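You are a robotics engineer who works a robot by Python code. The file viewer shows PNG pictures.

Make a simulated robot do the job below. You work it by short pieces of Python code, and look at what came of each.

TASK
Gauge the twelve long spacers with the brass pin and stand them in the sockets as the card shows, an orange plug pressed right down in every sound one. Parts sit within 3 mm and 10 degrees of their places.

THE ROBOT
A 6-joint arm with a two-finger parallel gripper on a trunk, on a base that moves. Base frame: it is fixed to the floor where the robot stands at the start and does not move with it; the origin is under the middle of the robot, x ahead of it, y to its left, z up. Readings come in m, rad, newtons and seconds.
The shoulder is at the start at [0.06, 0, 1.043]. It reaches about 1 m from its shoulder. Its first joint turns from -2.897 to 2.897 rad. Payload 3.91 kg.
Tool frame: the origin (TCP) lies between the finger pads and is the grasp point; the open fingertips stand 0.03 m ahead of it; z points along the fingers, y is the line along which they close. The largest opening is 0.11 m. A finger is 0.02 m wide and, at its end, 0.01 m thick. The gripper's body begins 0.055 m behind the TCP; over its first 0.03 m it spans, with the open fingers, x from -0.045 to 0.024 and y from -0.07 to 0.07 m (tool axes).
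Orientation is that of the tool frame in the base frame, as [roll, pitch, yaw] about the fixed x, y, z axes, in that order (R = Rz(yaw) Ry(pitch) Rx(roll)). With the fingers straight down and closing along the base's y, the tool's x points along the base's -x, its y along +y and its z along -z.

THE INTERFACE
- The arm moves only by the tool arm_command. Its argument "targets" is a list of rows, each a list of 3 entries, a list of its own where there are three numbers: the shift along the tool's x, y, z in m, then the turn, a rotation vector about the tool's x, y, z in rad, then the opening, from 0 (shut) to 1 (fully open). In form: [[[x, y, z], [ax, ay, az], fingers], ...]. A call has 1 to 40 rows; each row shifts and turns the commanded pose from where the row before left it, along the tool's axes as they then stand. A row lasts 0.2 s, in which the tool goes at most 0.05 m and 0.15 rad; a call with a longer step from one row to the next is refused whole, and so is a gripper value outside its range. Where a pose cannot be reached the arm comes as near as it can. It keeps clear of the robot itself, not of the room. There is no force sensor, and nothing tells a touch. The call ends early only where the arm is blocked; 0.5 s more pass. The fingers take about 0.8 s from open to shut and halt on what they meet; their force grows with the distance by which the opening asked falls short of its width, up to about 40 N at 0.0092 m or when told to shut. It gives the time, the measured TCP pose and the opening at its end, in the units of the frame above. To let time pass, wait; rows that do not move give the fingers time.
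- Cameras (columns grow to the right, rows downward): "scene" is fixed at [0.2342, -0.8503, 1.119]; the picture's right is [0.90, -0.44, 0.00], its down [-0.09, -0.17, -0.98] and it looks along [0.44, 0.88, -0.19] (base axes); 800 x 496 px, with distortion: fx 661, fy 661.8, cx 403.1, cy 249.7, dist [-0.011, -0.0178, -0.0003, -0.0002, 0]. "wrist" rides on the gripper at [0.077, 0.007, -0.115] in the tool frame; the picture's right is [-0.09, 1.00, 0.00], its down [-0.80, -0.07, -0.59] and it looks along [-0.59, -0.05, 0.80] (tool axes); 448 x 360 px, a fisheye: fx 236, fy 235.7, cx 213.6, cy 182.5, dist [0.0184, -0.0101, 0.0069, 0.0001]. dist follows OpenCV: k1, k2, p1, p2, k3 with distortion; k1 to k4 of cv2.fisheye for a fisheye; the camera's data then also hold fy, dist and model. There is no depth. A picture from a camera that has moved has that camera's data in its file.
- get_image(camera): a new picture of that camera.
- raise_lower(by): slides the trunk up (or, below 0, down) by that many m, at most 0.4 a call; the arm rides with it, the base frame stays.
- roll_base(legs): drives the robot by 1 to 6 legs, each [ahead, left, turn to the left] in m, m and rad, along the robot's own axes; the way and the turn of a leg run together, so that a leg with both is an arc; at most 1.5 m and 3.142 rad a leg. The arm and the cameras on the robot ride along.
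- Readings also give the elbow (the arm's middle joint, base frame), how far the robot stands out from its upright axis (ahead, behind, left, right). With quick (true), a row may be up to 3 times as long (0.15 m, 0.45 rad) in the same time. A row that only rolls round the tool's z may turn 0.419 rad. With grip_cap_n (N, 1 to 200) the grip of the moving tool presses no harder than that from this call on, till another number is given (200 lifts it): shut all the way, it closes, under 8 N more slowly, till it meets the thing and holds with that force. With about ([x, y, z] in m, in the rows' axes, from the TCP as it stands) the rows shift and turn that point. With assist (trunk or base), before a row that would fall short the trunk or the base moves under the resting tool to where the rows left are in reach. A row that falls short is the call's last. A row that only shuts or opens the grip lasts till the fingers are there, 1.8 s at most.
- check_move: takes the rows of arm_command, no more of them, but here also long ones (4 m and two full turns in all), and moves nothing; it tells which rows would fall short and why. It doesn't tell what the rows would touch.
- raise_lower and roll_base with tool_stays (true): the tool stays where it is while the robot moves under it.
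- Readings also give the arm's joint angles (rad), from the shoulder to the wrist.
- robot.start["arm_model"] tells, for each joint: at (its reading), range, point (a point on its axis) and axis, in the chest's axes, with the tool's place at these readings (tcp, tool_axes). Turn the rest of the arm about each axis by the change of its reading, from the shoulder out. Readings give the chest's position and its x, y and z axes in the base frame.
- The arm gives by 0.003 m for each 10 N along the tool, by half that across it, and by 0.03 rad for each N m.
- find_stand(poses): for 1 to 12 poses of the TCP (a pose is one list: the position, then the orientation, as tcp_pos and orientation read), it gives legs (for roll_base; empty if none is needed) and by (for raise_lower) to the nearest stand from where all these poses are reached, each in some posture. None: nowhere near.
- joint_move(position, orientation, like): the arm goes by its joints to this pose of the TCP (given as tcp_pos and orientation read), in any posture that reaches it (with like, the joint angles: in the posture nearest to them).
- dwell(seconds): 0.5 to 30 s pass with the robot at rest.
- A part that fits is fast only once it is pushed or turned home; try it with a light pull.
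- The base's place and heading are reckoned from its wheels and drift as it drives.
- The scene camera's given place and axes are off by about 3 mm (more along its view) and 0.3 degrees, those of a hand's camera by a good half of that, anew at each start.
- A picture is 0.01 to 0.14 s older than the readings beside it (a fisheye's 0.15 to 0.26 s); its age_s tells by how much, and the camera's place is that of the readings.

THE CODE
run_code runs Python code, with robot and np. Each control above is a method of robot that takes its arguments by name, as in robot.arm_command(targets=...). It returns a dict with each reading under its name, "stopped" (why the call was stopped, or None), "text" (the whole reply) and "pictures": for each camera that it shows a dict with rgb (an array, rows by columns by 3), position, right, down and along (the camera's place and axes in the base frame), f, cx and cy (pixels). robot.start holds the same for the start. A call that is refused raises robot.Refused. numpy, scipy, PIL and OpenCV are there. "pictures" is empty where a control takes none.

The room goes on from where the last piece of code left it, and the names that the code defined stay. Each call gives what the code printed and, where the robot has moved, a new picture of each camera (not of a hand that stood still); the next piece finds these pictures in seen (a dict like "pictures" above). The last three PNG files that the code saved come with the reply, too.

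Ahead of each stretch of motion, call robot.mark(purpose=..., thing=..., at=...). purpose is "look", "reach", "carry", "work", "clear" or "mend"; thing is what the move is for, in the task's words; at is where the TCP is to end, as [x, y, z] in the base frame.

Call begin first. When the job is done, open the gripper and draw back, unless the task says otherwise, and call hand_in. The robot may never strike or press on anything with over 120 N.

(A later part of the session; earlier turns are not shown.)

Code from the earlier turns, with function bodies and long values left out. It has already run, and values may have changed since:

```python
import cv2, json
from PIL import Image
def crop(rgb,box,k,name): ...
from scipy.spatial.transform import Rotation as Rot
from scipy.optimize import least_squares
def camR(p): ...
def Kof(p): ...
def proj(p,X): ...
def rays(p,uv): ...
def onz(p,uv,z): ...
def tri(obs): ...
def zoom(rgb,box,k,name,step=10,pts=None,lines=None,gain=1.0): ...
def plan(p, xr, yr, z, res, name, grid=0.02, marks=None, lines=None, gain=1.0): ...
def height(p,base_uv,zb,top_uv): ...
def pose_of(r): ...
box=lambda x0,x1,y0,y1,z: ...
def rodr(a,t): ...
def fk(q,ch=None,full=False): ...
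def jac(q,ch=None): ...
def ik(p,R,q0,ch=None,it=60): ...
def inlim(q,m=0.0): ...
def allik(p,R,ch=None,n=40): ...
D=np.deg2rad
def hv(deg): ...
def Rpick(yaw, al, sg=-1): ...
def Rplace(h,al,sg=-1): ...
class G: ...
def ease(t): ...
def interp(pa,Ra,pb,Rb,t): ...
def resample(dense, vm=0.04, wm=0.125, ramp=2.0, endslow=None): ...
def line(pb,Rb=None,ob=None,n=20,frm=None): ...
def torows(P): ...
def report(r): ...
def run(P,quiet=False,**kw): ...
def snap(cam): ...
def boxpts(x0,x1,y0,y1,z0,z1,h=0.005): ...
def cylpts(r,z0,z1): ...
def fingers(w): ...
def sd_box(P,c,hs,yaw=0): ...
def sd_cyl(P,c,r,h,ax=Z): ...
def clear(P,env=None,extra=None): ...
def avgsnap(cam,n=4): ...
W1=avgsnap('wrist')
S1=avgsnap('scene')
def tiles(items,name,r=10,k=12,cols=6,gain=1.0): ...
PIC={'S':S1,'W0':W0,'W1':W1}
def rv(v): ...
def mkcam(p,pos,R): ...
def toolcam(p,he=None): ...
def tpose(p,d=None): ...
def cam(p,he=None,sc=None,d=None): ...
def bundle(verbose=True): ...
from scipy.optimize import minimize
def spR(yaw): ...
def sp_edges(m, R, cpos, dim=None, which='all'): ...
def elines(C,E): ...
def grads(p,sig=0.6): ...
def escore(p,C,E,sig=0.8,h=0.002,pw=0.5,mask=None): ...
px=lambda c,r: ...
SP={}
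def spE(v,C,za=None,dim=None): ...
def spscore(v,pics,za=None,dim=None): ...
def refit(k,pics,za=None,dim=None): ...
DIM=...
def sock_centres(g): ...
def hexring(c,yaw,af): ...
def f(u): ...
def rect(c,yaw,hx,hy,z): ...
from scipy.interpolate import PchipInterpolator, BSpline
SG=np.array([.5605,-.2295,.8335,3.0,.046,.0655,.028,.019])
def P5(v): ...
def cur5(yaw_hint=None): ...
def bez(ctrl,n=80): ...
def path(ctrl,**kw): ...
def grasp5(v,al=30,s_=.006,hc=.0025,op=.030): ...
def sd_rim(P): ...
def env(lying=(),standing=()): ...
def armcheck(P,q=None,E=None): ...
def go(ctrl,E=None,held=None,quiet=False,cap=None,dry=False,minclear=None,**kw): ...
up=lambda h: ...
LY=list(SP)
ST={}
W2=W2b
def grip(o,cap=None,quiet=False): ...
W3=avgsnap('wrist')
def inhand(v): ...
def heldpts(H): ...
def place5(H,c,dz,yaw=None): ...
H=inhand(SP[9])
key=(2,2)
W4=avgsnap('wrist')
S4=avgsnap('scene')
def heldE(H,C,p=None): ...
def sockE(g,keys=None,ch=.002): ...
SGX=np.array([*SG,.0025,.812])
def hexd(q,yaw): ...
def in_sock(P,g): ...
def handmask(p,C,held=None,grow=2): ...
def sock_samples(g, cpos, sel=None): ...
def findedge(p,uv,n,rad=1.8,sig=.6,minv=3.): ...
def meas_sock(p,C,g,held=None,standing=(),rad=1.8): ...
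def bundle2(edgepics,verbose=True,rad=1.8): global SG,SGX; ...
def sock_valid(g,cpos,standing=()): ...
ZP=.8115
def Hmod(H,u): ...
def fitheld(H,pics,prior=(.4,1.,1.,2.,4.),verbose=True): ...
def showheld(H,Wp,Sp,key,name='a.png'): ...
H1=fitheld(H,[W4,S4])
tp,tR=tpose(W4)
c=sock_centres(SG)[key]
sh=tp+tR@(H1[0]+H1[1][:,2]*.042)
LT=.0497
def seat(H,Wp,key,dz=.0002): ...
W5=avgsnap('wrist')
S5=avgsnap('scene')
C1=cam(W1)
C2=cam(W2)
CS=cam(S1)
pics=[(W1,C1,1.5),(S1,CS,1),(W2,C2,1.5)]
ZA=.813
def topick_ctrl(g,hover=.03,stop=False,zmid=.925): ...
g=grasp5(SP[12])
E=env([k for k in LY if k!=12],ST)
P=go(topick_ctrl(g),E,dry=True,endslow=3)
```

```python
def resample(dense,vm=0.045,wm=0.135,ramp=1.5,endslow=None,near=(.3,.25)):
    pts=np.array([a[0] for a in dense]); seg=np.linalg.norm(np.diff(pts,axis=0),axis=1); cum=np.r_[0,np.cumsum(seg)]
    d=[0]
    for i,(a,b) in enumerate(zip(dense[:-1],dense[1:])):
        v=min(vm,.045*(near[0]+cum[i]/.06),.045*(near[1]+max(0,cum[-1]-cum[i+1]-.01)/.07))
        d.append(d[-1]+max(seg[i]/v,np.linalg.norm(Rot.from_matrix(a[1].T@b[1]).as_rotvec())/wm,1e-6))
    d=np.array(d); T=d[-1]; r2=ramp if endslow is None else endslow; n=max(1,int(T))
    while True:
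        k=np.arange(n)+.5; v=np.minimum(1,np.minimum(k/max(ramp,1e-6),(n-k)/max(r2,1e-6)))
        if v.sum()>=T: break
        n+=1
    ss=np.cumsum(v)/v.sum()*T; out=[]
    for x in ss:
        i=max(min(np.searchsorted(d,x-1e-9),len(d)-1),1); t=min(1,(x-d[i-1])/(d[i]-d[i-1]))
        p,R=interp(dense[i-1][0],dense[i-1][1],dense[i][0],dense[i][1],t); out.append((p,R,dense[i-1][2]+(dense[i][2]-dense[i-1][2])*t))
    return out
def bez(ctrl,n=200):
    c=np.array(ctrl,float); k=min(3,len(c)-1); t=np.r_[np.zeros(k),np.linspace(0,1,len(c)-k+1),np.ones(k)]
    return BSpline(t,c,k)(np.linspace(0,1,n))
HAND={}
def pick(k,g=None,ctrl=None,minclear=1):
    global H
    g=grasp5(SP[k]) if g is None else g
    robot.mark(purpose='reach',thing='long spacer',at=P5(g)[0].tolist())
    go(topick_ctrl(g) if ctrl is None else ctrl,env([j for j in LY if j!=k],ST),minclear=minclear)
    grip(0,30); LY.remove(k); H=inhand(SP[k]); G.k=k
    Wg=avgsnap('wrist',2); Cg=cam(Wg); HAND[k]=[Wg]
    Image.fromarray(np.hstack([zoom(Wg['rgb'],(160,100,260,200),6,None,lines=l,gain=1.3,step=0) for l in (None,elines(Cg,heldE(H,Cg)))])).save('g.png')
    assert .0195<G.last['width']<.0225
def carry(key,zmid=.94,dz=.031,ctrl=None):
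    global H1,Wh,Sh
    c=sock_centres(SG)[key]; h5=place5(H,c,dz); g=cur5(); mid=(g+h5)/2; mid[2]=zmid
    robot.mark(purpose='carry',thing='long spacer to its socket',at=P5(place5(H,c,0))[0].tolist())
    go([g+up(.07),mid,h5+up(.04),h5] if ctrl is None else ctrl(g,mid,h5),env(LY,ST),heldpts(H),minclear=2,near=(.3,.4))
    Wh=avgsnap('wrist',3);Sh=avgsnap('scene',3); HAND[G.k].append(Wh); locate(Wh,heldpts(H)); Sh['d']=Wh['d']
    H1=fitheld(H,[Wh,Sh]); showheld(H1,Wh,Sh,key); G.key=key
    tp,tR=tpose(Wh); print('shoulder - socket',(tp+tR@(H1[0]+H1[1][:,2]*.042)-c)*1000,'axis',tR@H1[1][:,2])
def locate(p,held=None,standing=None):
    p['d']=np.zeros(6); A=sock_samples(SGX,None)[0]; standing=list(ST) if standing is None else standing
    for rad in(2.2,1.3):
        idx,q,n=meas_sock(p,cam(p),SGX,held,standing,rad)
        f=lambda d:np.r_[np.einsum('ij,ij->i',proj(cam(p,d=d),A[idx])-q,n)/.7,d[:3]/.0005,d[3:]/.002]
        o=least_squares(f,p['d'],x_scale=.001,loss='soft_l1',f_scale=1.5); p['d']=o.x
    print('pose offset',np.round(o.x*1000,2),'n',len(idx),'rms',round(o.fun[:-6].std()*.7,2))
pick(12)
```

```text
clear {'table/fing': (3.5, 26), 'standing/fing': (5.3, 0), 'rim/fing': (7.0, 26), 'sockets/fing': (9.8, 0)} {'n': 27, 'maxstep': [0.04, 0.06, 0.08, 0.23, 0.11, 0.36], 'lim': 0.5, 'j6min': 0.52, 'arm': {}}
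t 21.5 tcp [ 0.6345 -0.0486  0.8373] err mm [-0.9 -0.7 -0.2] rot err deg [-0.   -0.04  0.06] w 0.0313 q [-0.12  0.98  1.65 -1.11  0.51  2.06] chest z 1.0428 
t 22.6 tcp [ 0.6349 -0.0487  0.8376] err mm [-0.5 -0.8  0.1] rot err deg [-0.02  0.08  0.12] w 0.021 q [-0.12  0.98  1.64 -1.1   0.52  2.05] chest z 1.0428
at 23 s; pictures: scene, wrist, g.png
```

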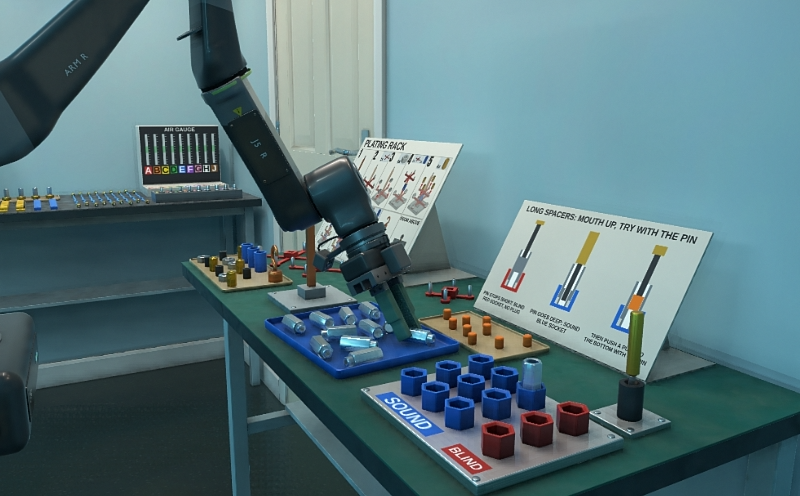

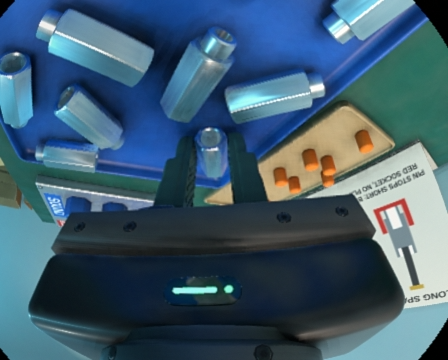

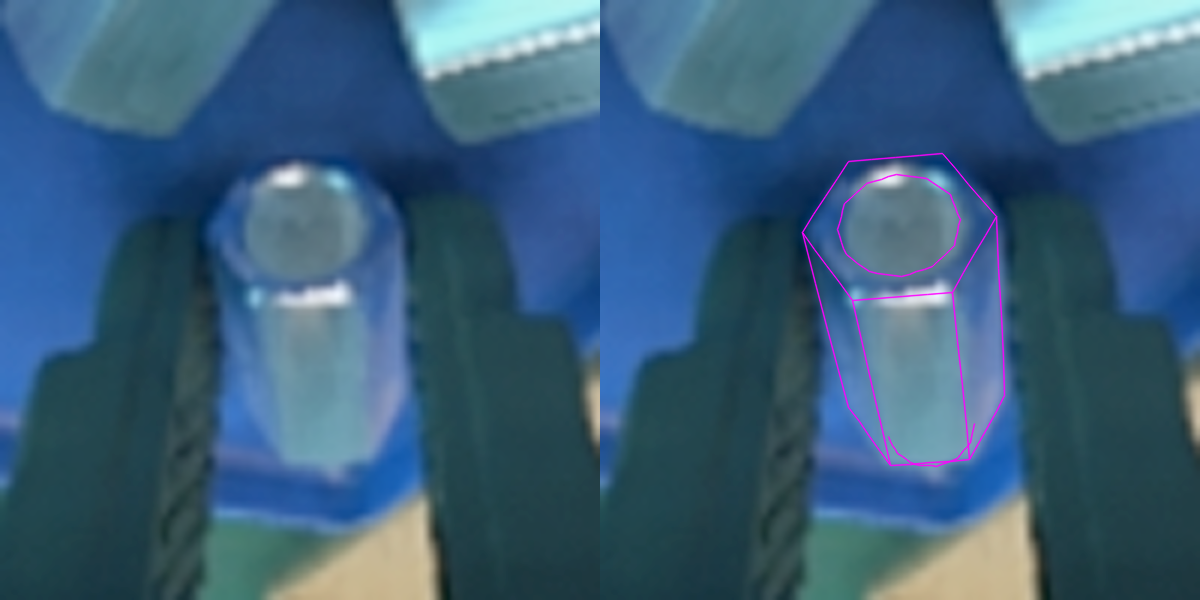

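```python
carry((2,1))
```

```text
clear {'table/held': (4.2, 0), 'table/fing': (8.1, 0), 'sockets/held': (8.5, 25)} {'n': 26, 'maxstep': [0.04, 0.06, 0.09, 0.25, 0.11, 0.37], 'lim': 0.54, 'j6min': 0.5, 'arm': {}}
t 28.4 tcp [ 0.6097 -0.2962  0.8909] err mm [-0.7 -0.5 -1.6] rot err deg [ 0.06  0.19 -0.13] w 0.021 q [ 0.21  1.06  1.52 -1.48  1.   -0.65] chest z 1.0427 
pose offset [-0.37  0.39 -0.41  2.38  1.1  -0.3 ] n 151 rms 0.33
held fit (across, normal, along mm; pitch, roll deg) [ 0.3  -0.46  1.74  0.89 -0.71] -9.03 -7.74
shoulder - socket [-0.6717 -0.6308 14.2834] axis [-0.0003 -0.0132 -0.9999]
at 28 s; pictures: scene, wrist, a.png
```

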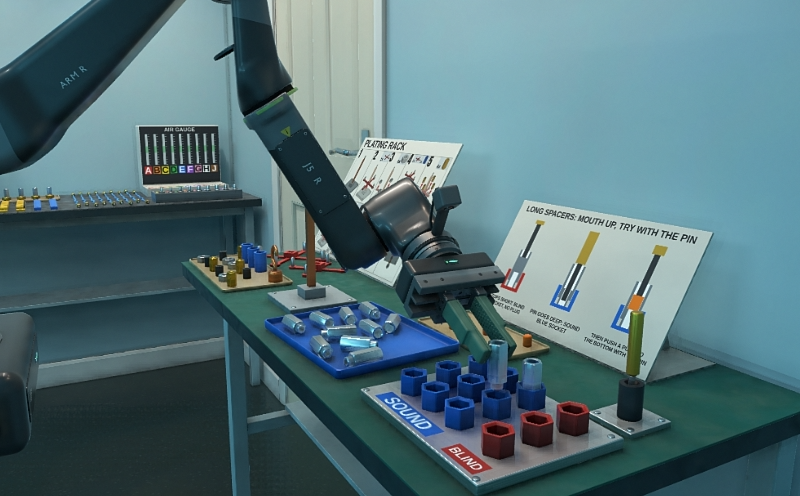

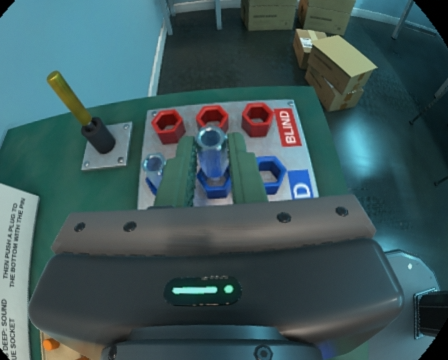

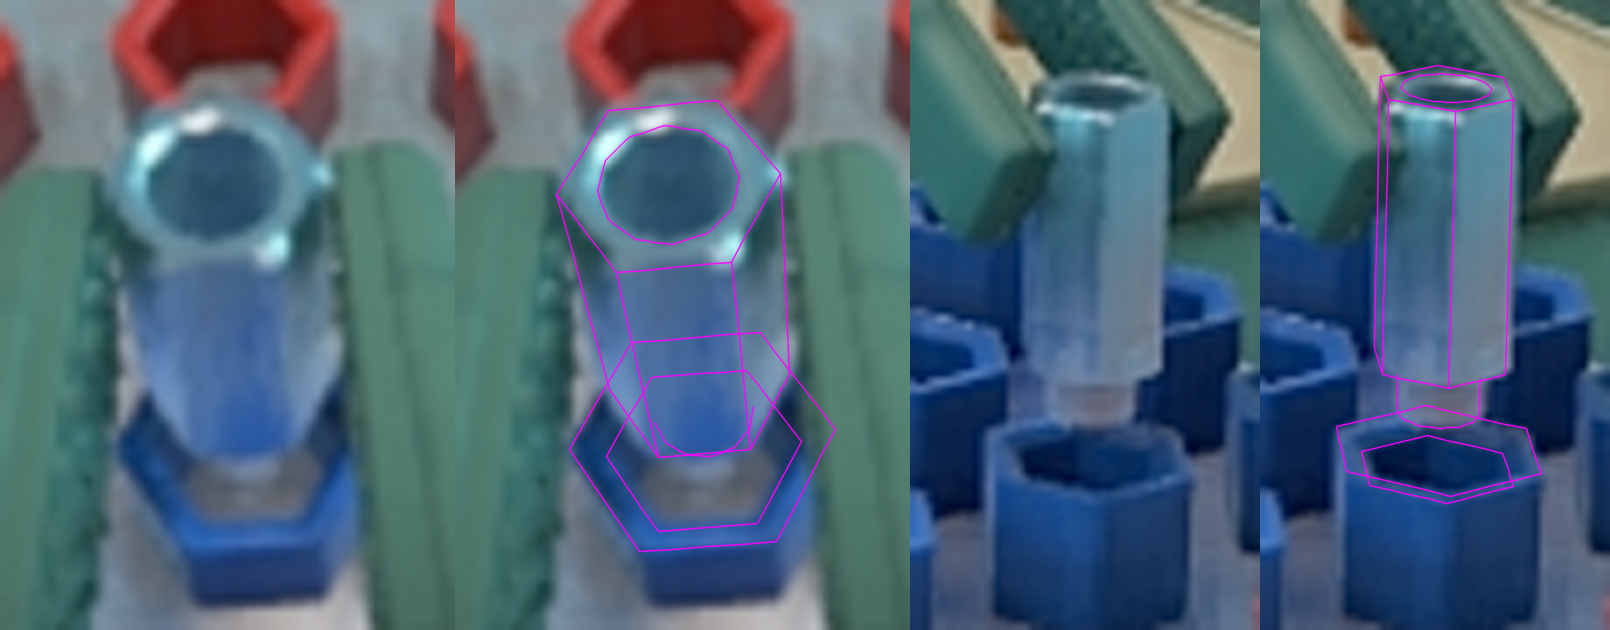

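```python
def seat(H,Wp,key,dz=.0002):
    tp,tR=tpose(Wp); c=sock_centres(SG)[key]; tip=tp+tR@(H[0]+H[1][:,2]*LT); mid_=tp+tR@(H[0]+H[1][:,2]*.035)
    d=np.array([c[0]-mid_[0],c[1]-mid_[1],ZP+dz-tip[2],0,0,0]); g=cur5(); print('move mm',np.round(d[:3]*1000,1)); assert np.hypot(*d[:2])<.003
    go([g+d*[1,1,.25,0,0,0],g+d*[1,1,.5,0,0,0],g+d],vm=.012,ramp=1,endslow=2)
REL={}
def finish():
    key=G.key; seat(H1,Wh,key)
    robot.mark(purpose='clear',thing='long spacer',at=G.cp.tolist())
    grip(.031,quiet=True); ST[key]=G.k
    Wr=avgsnap('wrist',2);Sr=avgsnap('scene',2); Wr['d']=Sr['d']=Wh['d']; REL[key]=(Wr,Sr); showheld(H1,Wr,Sr,key,'r.png')
def resample(dense,vm=0.045,wm=0.135,ramp=1.5,endslow=None,near=(.3,.25),qm=.25):
    pts=np.array([a[0] for a in dense]); seg=np.linalg.norm(np.diff(pts,axis=0),axis=1); cum=np.r_[0,np.cumsum(seg)]
    d=[0]; q=ik(dense[0][0],dense[0][1],G.last['joint angles'])[0]
    for i,(a,b) in enumerate(zip(dense[:-1],dense[1:])):
        v=min(vm,.045*(near[0]+cum[i]/.06),.045*(near[1]+max(0,cum[-1]-cum[i+1]-.01)/.07)); q2=ik(b[0],b[1],q,it=6)[0]
        d.append(d[-1]+max(seg[i]/v,np.linalg.norm(Rot.from_matrix(a[1].T@b[1]).as_rotvec())/wm,np.abs(q2-q).max()/qm,1e-6)); q=q2
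    d=np.array(d); T=d[-1]; r2=ramp if endslow is None else endslow; n=max(1,int(T))
    while True:
        k=np.arange(n)+.5; v=np.minimum(1,np.minimum(k/max(ramp,1e-6),(n-k)/max(r2,1e-6)))
        if v.sum()>=T: break
        n+=1
    ss=np.cumsum(v)/v.sum()*T; out=[]
    for x in ss:
        i=max(min(np.searchsorted(d,x-1e-9),len(d)-1),1); t=min(1,(x-d[i-1])/(d[i]-d[i-1]))
        p,R=interp(dense[i-1][0],dense[i-1][1],dense[i][0],dense[i][1],t); out.append((p,R,dense[i-1][2]+(dense[i][2]-dense[i-1][2])*t))
    return out
finish()
Wg=HAND[12][0]; Cg=cam(Wg)
zoom(Wg['rgb'],(0,0,448,200),3.5,'b.png',lines=sum([elines(Cg,spE(SP[k],Cg)) for k in LY],[]),step=20)
for k in (4,5):
    P=go(topick_ctrl(grasp5(SP[k])),env([j for j in LY if j!=k],ST),dry=True); print(robot.check_move(targets=torows(P[:40]))['text'])
```

```text
move mm [  0.7   0.5 -28.6]
t 29.5 tcp [ 0.6094 -0.2981  0.8634] err mm [-1.7 -2.9 -0.6] rot err deg [-0.11  0.15 -0.08] w 0.021 q [ 0.21  1.12  1.51 -1.51  1.   -0.6 ] chest z 1.0427 
clear {'table/fing': (3.5, 29), 'standing/fing': (4.5, 0), 'sp2/fing': (5.8, 29), 'sp5/fing': (8.6, 29)} {'n': 30, 'maxstep': [0.04, 0.05, 0.08, 0.21, 0.13, 0.24], 'lim': 0.41, 'j6min': 0.27, 'arm': {}}
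every row is in reach
clear {'table/fing': (3.5, 20), 'standing/fing': (4.4, 0), 'sp4/fing': (6.4, 20), 'sp8/fing': (7.9, 20)} {'n': 21, 'maxstep': [0.03, 0.09, 0.06, 0.21, 0.11, 0.24], 'lim': 0.06, 'j6min': 0.54, 'arm': {}}
every row is in reach
at 30 s; pictures: scene, wrist, r.png, b.png
```

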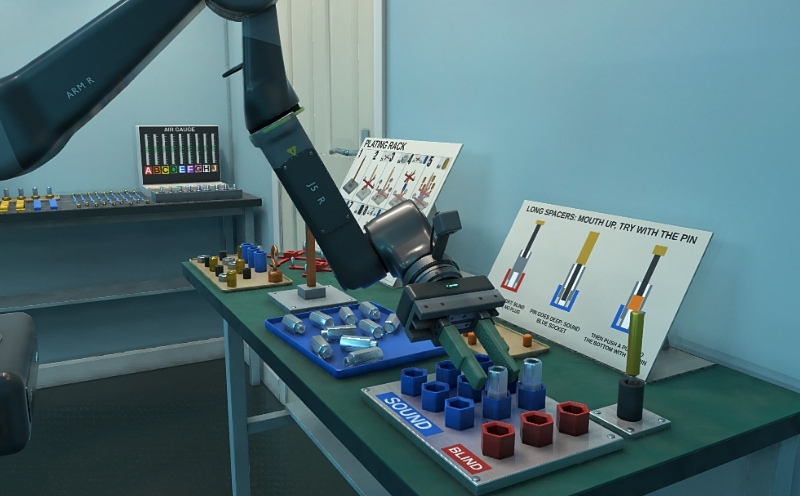

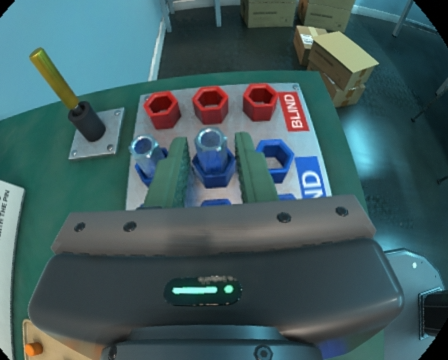

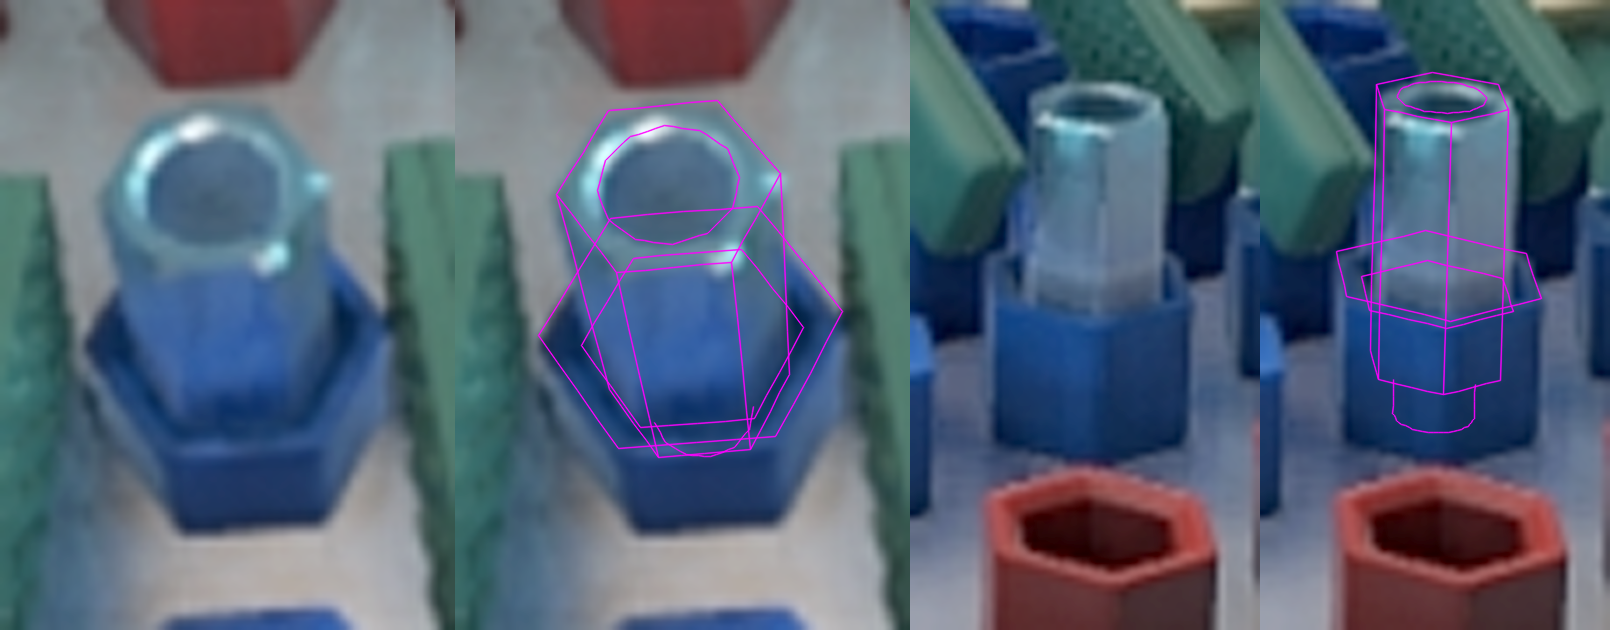

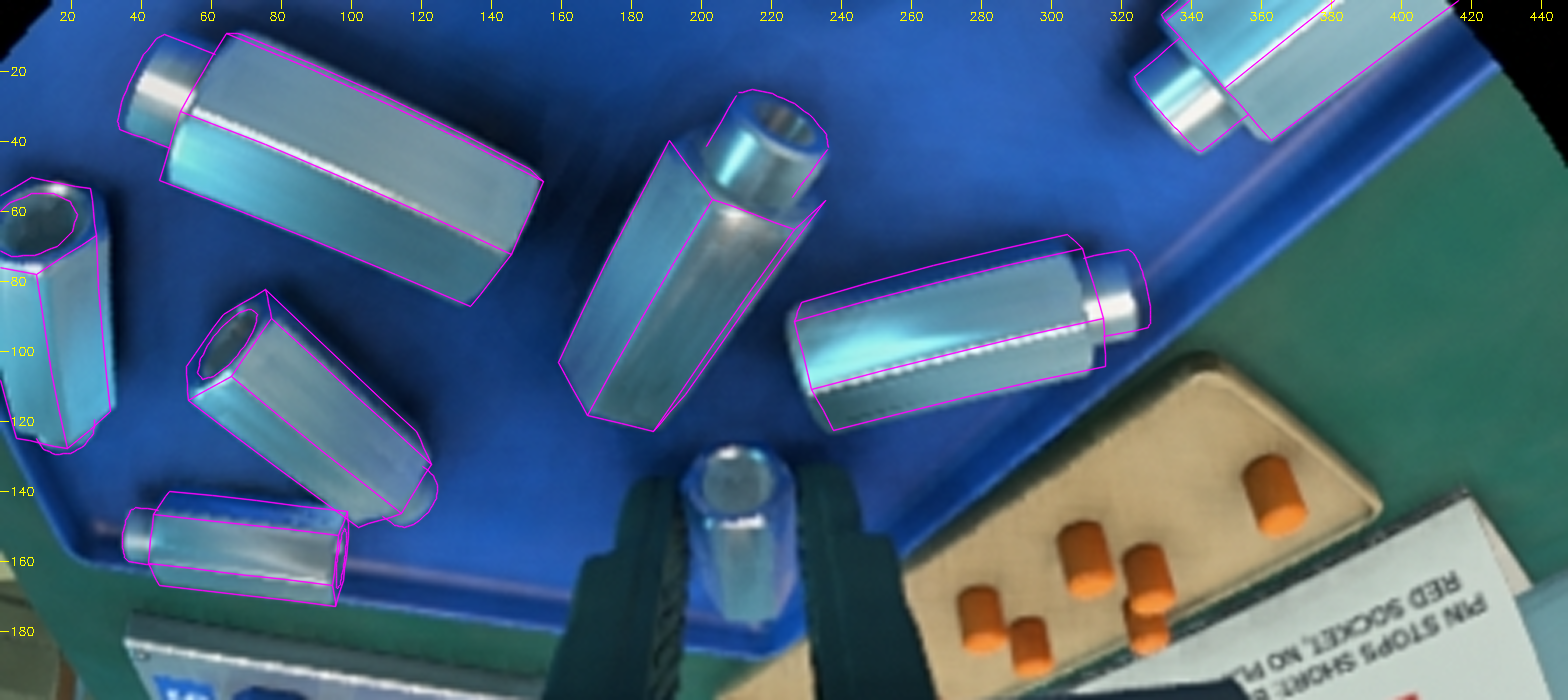

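```python
DIM['LH']=.0412; LT=.0492
pics=[(W1,C1,1.5),(S1,CS,1),(W2,C2,1.),(Wg,Cg,2)]
for k in (8,11,5,4): v=refit(k,pics); print(k,(v-SP[k])*[1000,1000,1]); SP[k]=v
pick(4)
carry((2,0))
```

```text
8 [ 0.1706  0.1626 -0.3502]
11 [-0.2769 -1.2807  1.2813]
5 [-0.1853 -0.1109 -0.5235]
4 [ 0.3161 -0.1952  0.4272]
clear {'table/fing': (3.5, 29), 'standing/fing': (4.5, 0), 'sp2/fing': (6.2, 29), 'sp5/fing': (8.6, 29)} {'n': 30, 'maxstep': [0.04, 0.05, 0.08, 0.22, 0.13, 0.24], 'lim': 0.41, 'j6min': 0.26, 'arm': {}}
t 36.6 tcp [ 0.545  -0.0481  0.837 ] err mm [-0.4 -1.3 -0.5] rot err deg [-0.04  0.08 -0.08] w 0.031 q [ 0.02  0.87  1.99 -1.95  0.35  2.6 ] chest z 1.0427 
t 37.8 tcp [ 0.5447 -0.0478  0.8375] err mm [-0.7 -1.   0. ] rot err deg [ 0.07  0.13 -0.05] w 0.0209 q [ 0.01  0.87  1.99 -1.95  0.35  2.59] chest z 1.0406 
clear {'table/held': (4.3, 0), 'sockets/held': (8.0, 28), 'table/fing': (8.2, 0)} {'n': 29, 'maxstep': [0.04, 0.06, 0.08, 0.22, 0.13, 0.25], 'lim': 0.41, 'j6min': 0.24, 'arm': {}}
t 43.9 tcp [ 0.5641 -0.2985  0.8916] err mm [-0.3 -0.7 -0.4] rot err deg [0.06 0.16 0.15] w 0.0209 q [ 0.24  1.01  1.68 -1.57  0.98 -0.53] chest z 1.0406 
pose offset [-0.46  0.01  2.98 -0.67  0.05 -2.08] n 122 rms 0.43
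held fit (across, normal, along mm; pitch, roll deg) [ 0.23 -1.26  2.6   0.76 -2.65] -8.19 -7.17
shoulder - socket [-0.6537 -1.8438 16.3975] axis [ 0.0008 -0.014  -0.9999]
at 44 s; pictures: scene, wrist, g.png, a.png
```

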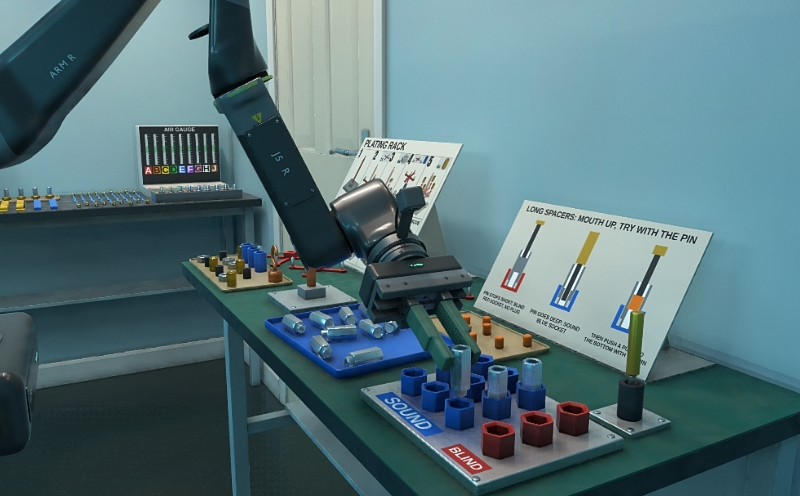

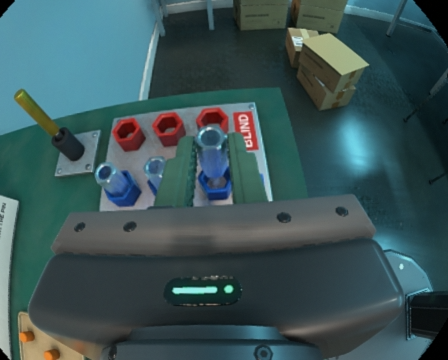

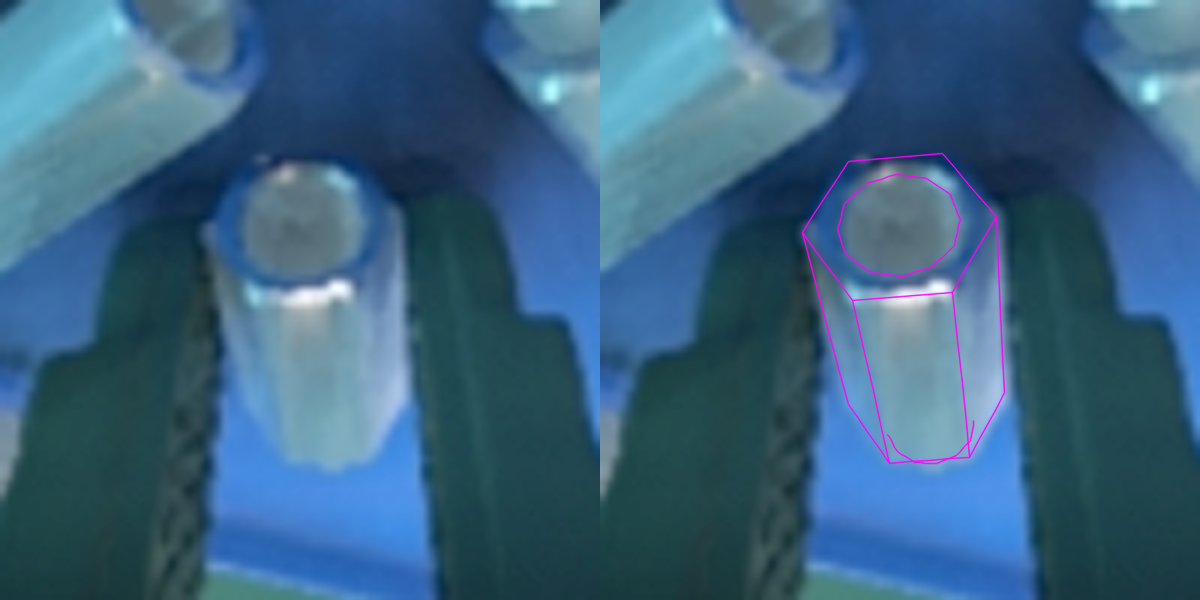

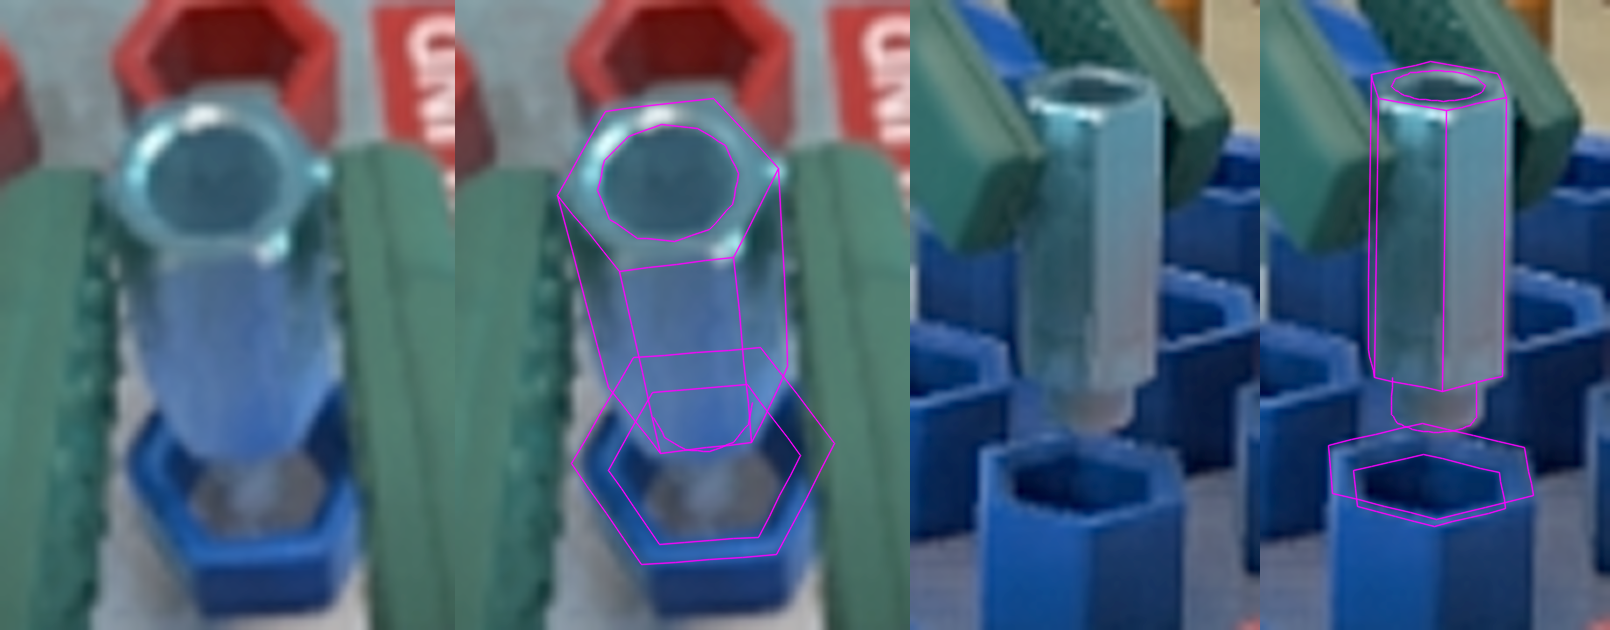

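```python
def settle():
    G.last=robot.dwell(seconds=.5)
def measure(key):
    global H1,Wh,Sh
    c=sock_centres(SG)[key]; settle()
    Wh=avgsnap('wrist',3);Sh=avgsnap('scene',3); HAND.setdefault(G.k,[]).append(Wh); locate(Wh,heldpts(H)); Sh['d']=Wh['d']
    H1=fitheld(H,[Wh,Sh]); showheld(H1,Wh,Sh,key); G.key=key
    tp,tR=tpose(Wh); print('shoulder - socket',(tp+tR@(H1[0]+H1[1][:,2]*.0412)-c)*1000,'axis',tR@H1[1][:,2])
def carry(key,zmid=.94,dz=.031,ctrl=None):
    c=sock_centres(SG)[key]; h5=place5(H,c,dz); g=cur5(); mid=(g+h5)/2; mid[2]=zmid
    robot.mark(purpose='carry',thing='long spacer to its socket',at=P5(place5(H,c,0))[0].tolist())
    go([g+up(.07),mid,h5+up(.04),h5] if ctrl is None else ctrl(g,mid,h5),env(LY,ST),heldpts(H),minclear=2,near=(.3,.25))
    measure(key)
measure((2,0))
```

```text
pose offset [-0.03  0.05  0.08  2.05  1.58  2.26] n 139 rms 0.34
held fit (across, normal, along mm; pitch, roll deg) [ 0.24 -0.65  1.59  0.55 -1.42] -8.59 -7.7
shoulder - socket [-0.2213 -0.9211 15.2324] axis [-0.001  -0.0076 -1.    ]
at 44 s; pictures: scene, wrist, a.png
```

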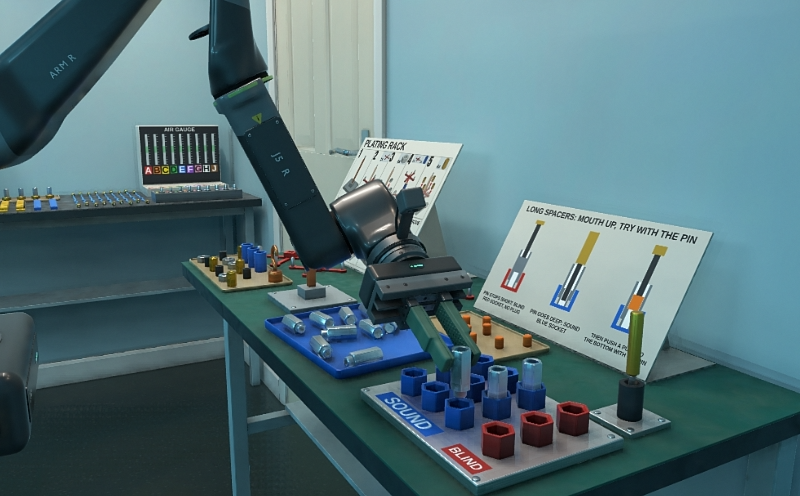

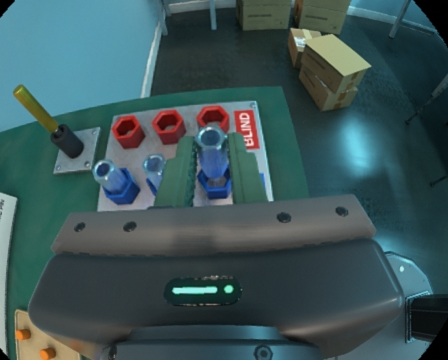

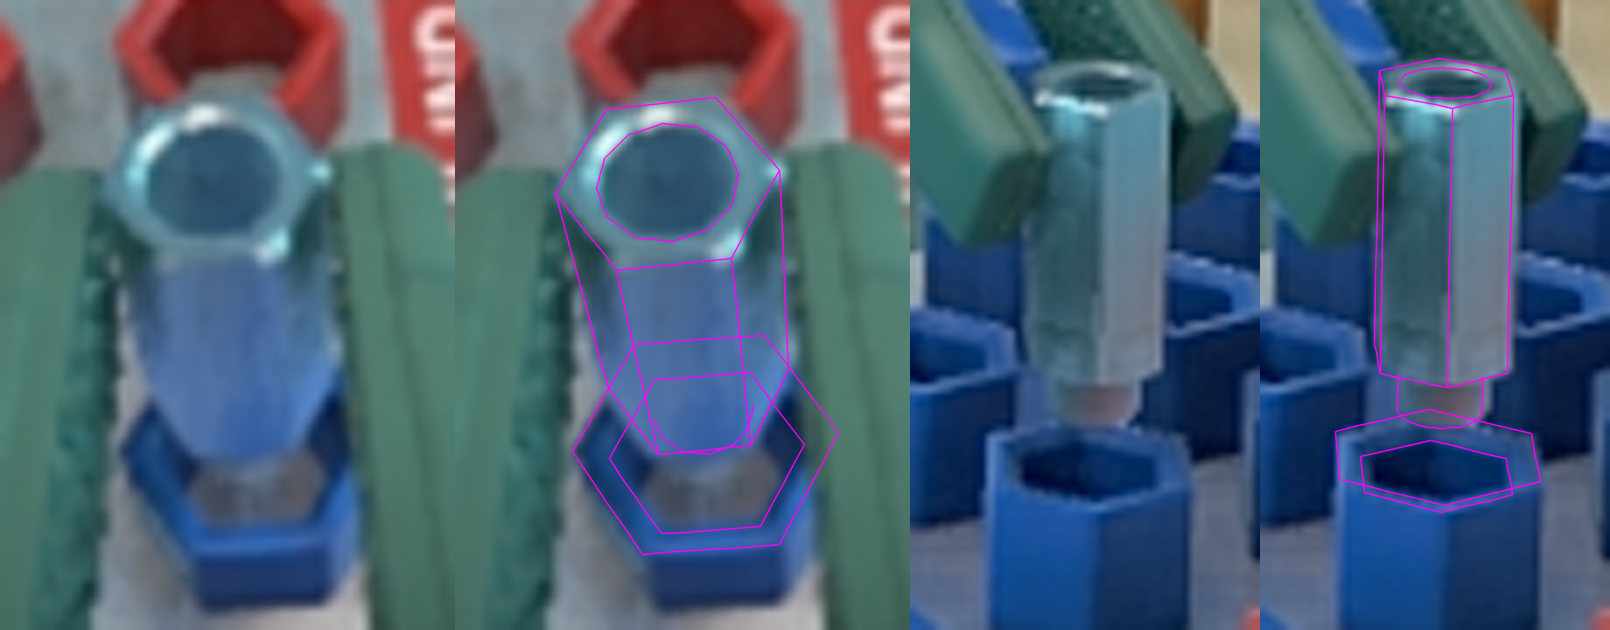

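```python
_ih=inhand
def inhand(v): return Hmod(_ih(v),[.27,-.6,1.5,.5,0])
finish()
pick(5)
for key in ((3,2),(3,1),(3,0)):
    c=sock_centres(SG)[key]; print(key,clear([P5(place5(H,c,0)+[0,0,0,0,0,.031])],env(LY,ST)))
```

```text
move mm [  0.2   0.9 -29.2]
t 45.4 tcp [ 0.5646 -0.2986  0.8628] err mm [-0.  -1.7 -0. ] rot err deg [0.18 0.14 0.03] w 0.0209 q [ 0.24  1.07  1.66 -1.61  0.98 -0.47] chest z 1.0429 
clear {'table/fing': (3.5, 20), 'standing/fing': (4.8, 0), 'sp8/fing': (8.1, 20), 'sockets/fing': (9.6, 0)} {'n': 21, 'maxstep': [0.03, 0.09, 0.07, 0.22, 0.12, 0.25], 'lim': 0.06, 'j6min': 0.5, 'arm': {}}
t 50.8 tcp [ 0.5785 -0.0152  0.836 ] err mm [-1.3 -2.6 -1.5] rot err deg [ 0.19  0.04 -0.24] w 0.0311 q [-0.05  1.11  1.1   0.13  1.44 -2.94] chest z 1.0434 
t 51.8 tcp [ 0.5789 -0.0152  0.8365] err mm [-0.9 -2.6 -1. ] rot err deg [ 0.2   0.1  -0.19] w 0.0214 q [-0.05  1.11  1.1   0.13  1.44 -2.94] chest z 1.0434 
(3, 2) {'sockets/fing': (np.float64(5.2), 0), 'standing/fing': (np.float64(9.3), 0), 'standing/body': (np.float64(12.8), 0), 'sockets/body': (np.float64(20.7), 0)}
(3, 1) {'sockets/fing': (np.float64(5.2), 0), 'standing/fing': (np.float64(9.0), 0), 'standing/body': (np.float64(12.8), 0), 'sockets/body': (np.float64(20.7), 0)}
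(3, 0) {'sockets/fing': (np.float64(5.2), 0), 'standing/fing': (np.float64(9.0), 0), 'standing/body': (np.float64(12.8), 0), 'sockets/body': (np.float64(20.7), 0)}
at 52 s; pictures: scene, wrist, r.png, g.png
```

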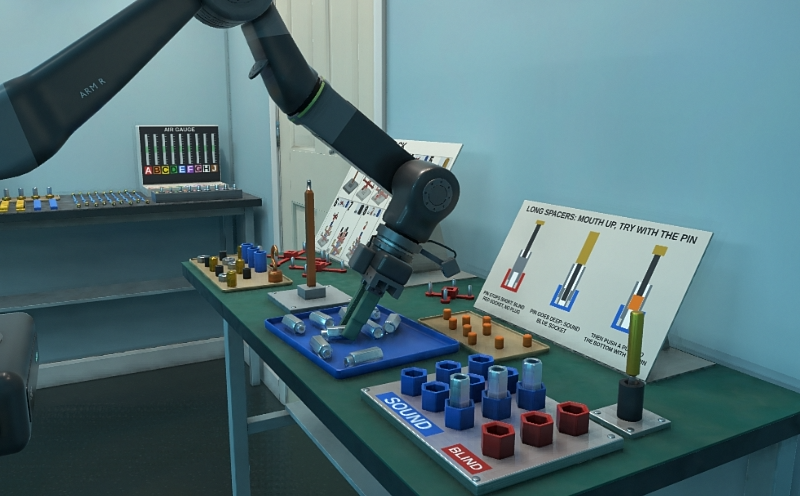

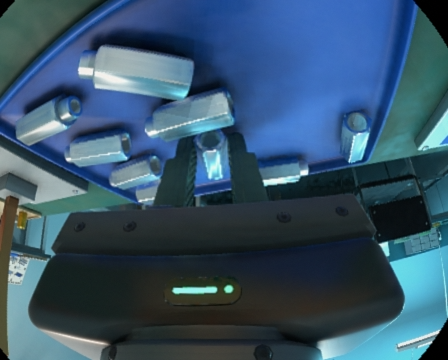

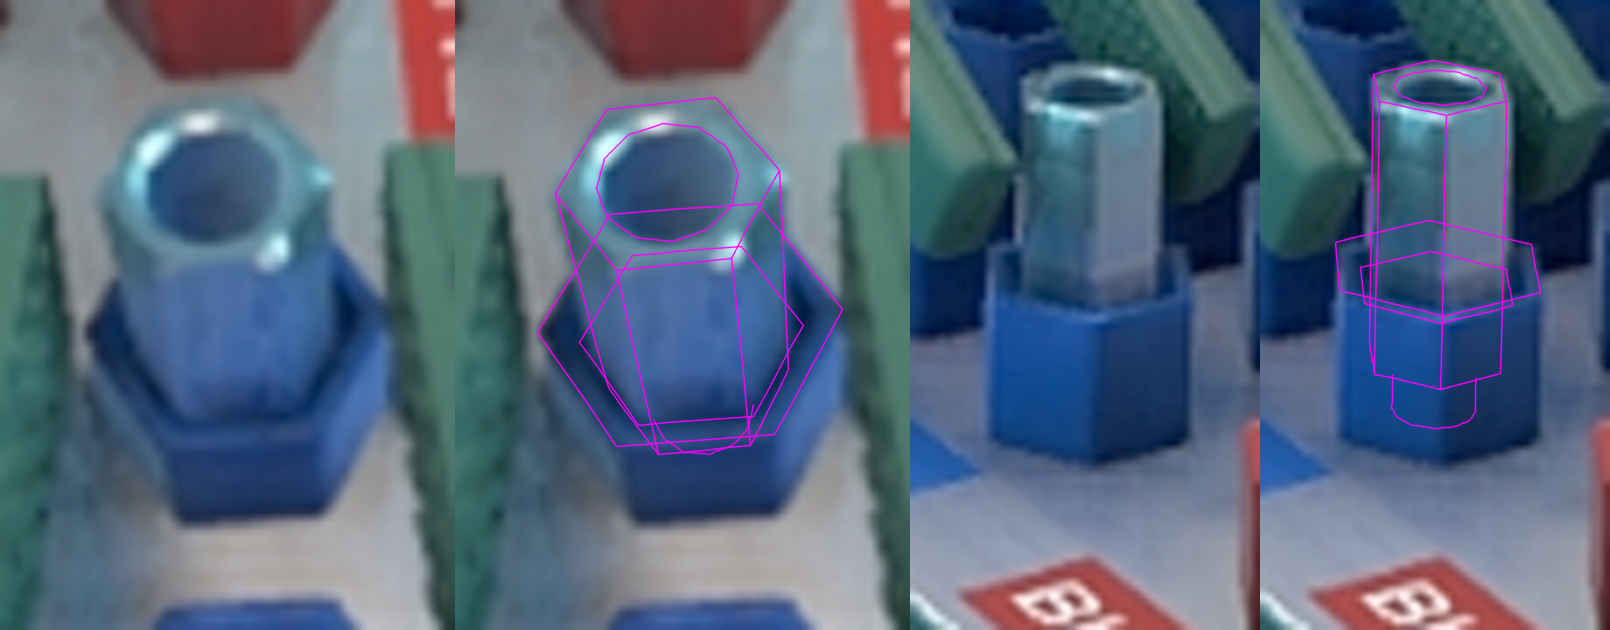

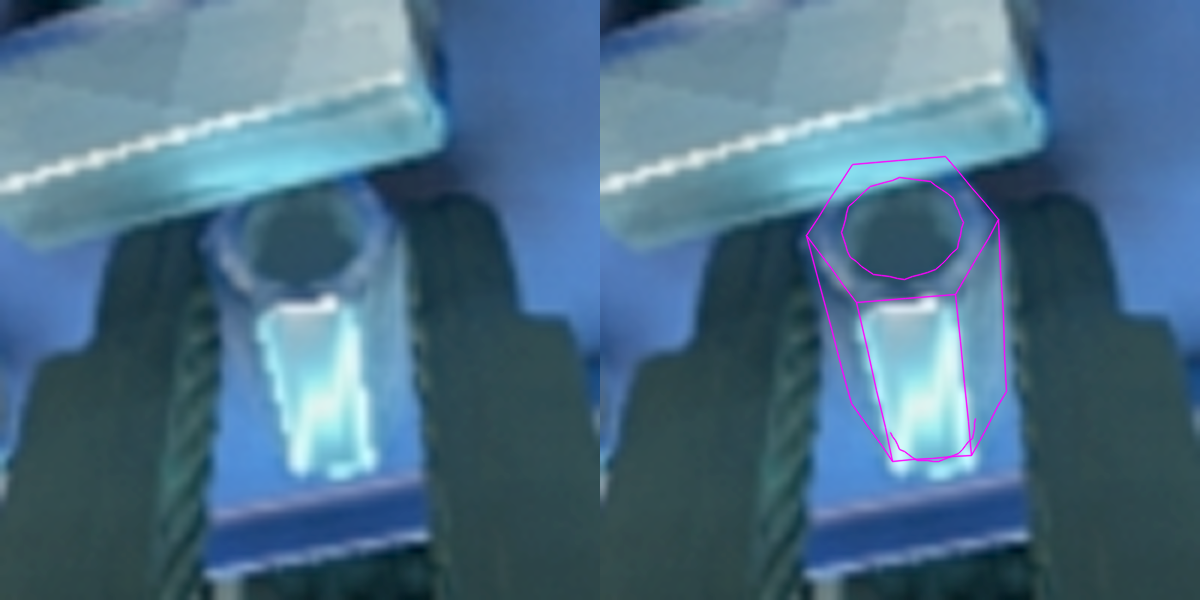

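```python
hi=lambda g,mid,h5:[g+up(.07),mid+up(.01),h5+up(.065),h5+up(.03),h5]
carry((3,2),ctrl=hi)
```

```text
clear {'table/held': (3.1, 0), 'table/fing': (8.0, 0), 'sockets/held': (8.0, 20)} {'n': 21, 'maxstep': [0.04, 0.09, 0.06, 0.2, 0.1, 0.23], 'lim': 0.06, 'j6min': 0.64, 'arm': {}}
t 56.3 tcp [ 0.6583 -0.3589  0.8934] err mm [-1.3 -1.7 -0.4] rot err deg [0.02 0.05 0.06] w 0.0214 q [ 0.29  1.15  1.29 -1.43  0.96 -0.84] chest z 1.0418 
pose offset [-0.34 -1.21  0.12 -0.31  0.16  0.42] n 70 rms 0.28
held fit (across, normal, along mm; pitch, roll deg) [ 0.15  1.02  0.22 -1.55 -0.97] -7.69 -6.28
shoulder - socket [-0.591   0.9114 16.7291] axis [-0.0016  0.0267 -0.9996]
at 57 s; pictures: scene, wrist, a.png
```

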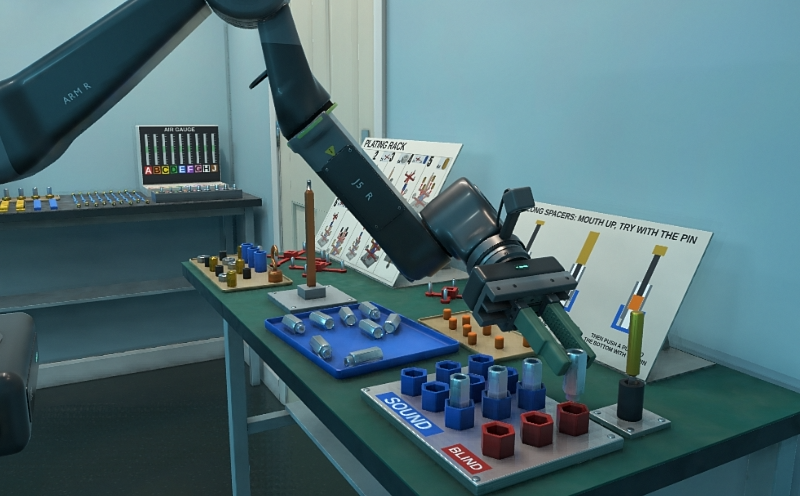

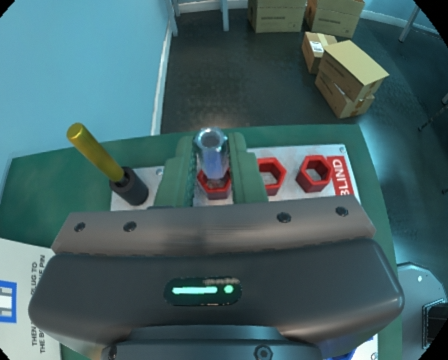

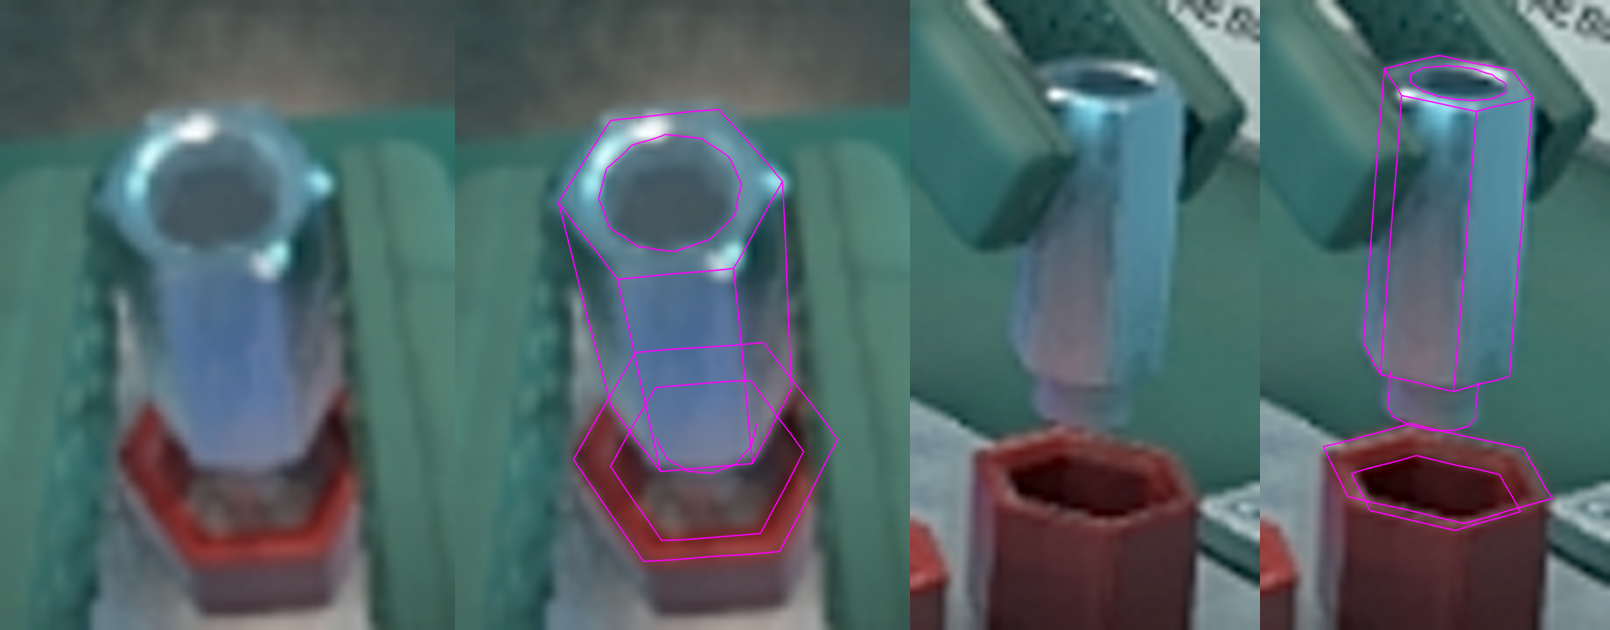

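```python
HAND[9]=[W3,W4]
tiles([(HAND[k][i]['rgb'],(210.3,137.5),str(k)) for i in (0,-1) for k in (9,12,4,5)],'b.png',r=16,k=12,cols=4,gain=1.2)
```

```text
at 57 s; pictures: b.png
```

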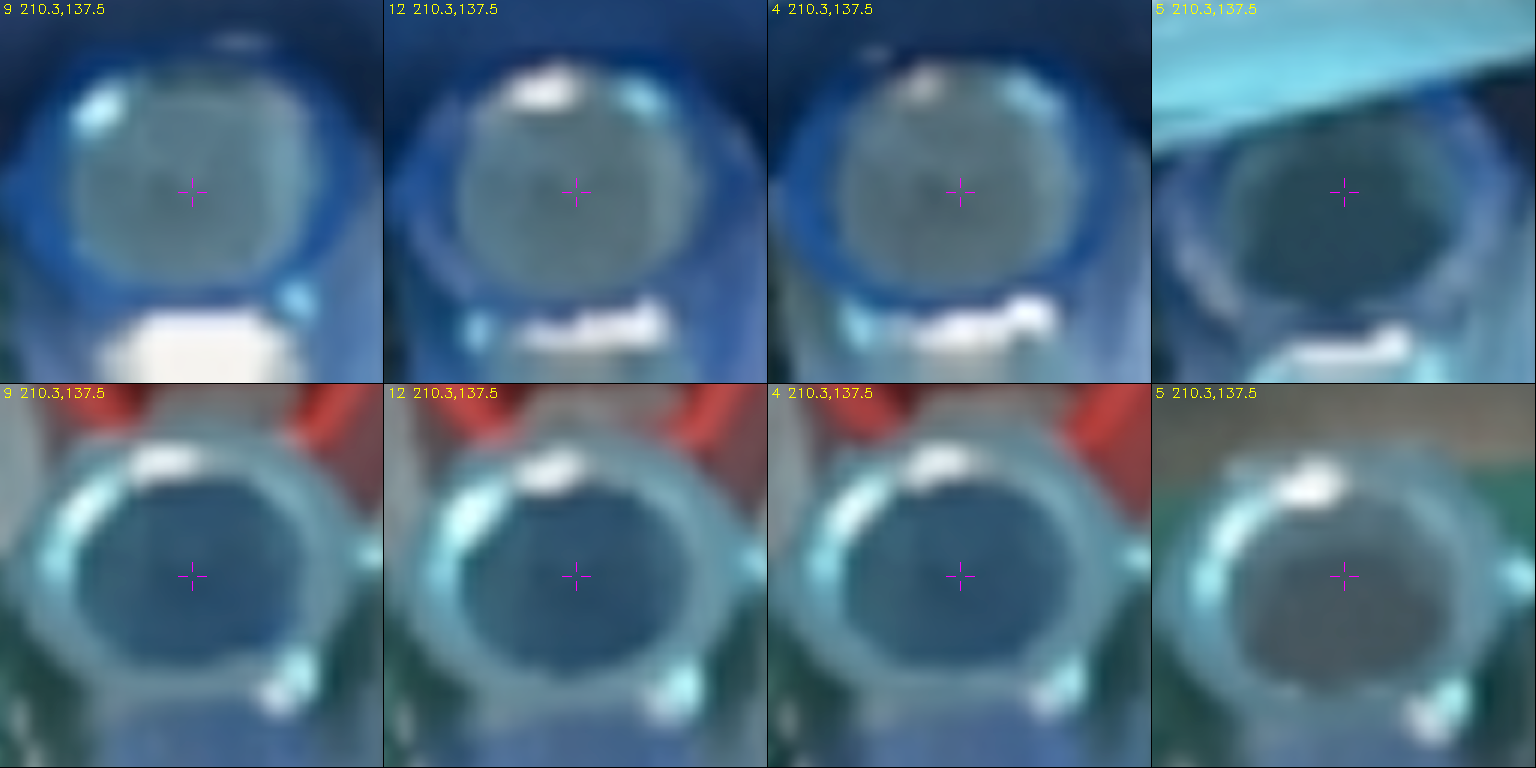

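```python
def mouths(keys,pl,name,amax=58):
    T=[]
    for k in keys:
        v=SP[k]; m=np.array([v[0],v[1],ZA]); row=[]
        for nm,p in pl:
            C=cam(p); d=C['position']-m; L=np.linalg.norm(d); ang=np.rad2deg(np.arccos(-d@hv(v[2])/L)); uv=proj(C,m)[0]
            if ang<amax and (m-C['position'])@C['along']>0 and 5<uv[0]<p['rgb'].shape[1]-5 and 5<uv[1]<(205 if p['model']=='fisheye' else 490):
                r=.013/L*p['f']; k_=100/r; M=np.array([[k_,0,100-uv[0]*k_],[0,k_,100-uv[1]*k_]]); im=cv2.warpAffine(p['rgb'],M,(200,200),flags=cv2.INTER_CUBIC)
                cv2.putText(im,'#%d %s %.0fdeg'%(k,nm,ang),(3,13),0,.45,(255,255,0),1); T.append(im)
    while len(T)%7: T.append(np.zeros_like(T[0]))
    Image.fromarray(np.vstack([np.hstack(T[i:i+7]) for i in range(0,len(T),7)])).save(name)
mouths([1,2,3,6,7,8,10,11],[('S',Sh),('W2',W2),('W3',W3),('g12',HAND[12][0]),('g4',HAND[4][0]),('g5',HAND[5][0])],'b.png')
```

```text
at 57 s; pictures: b.png
```

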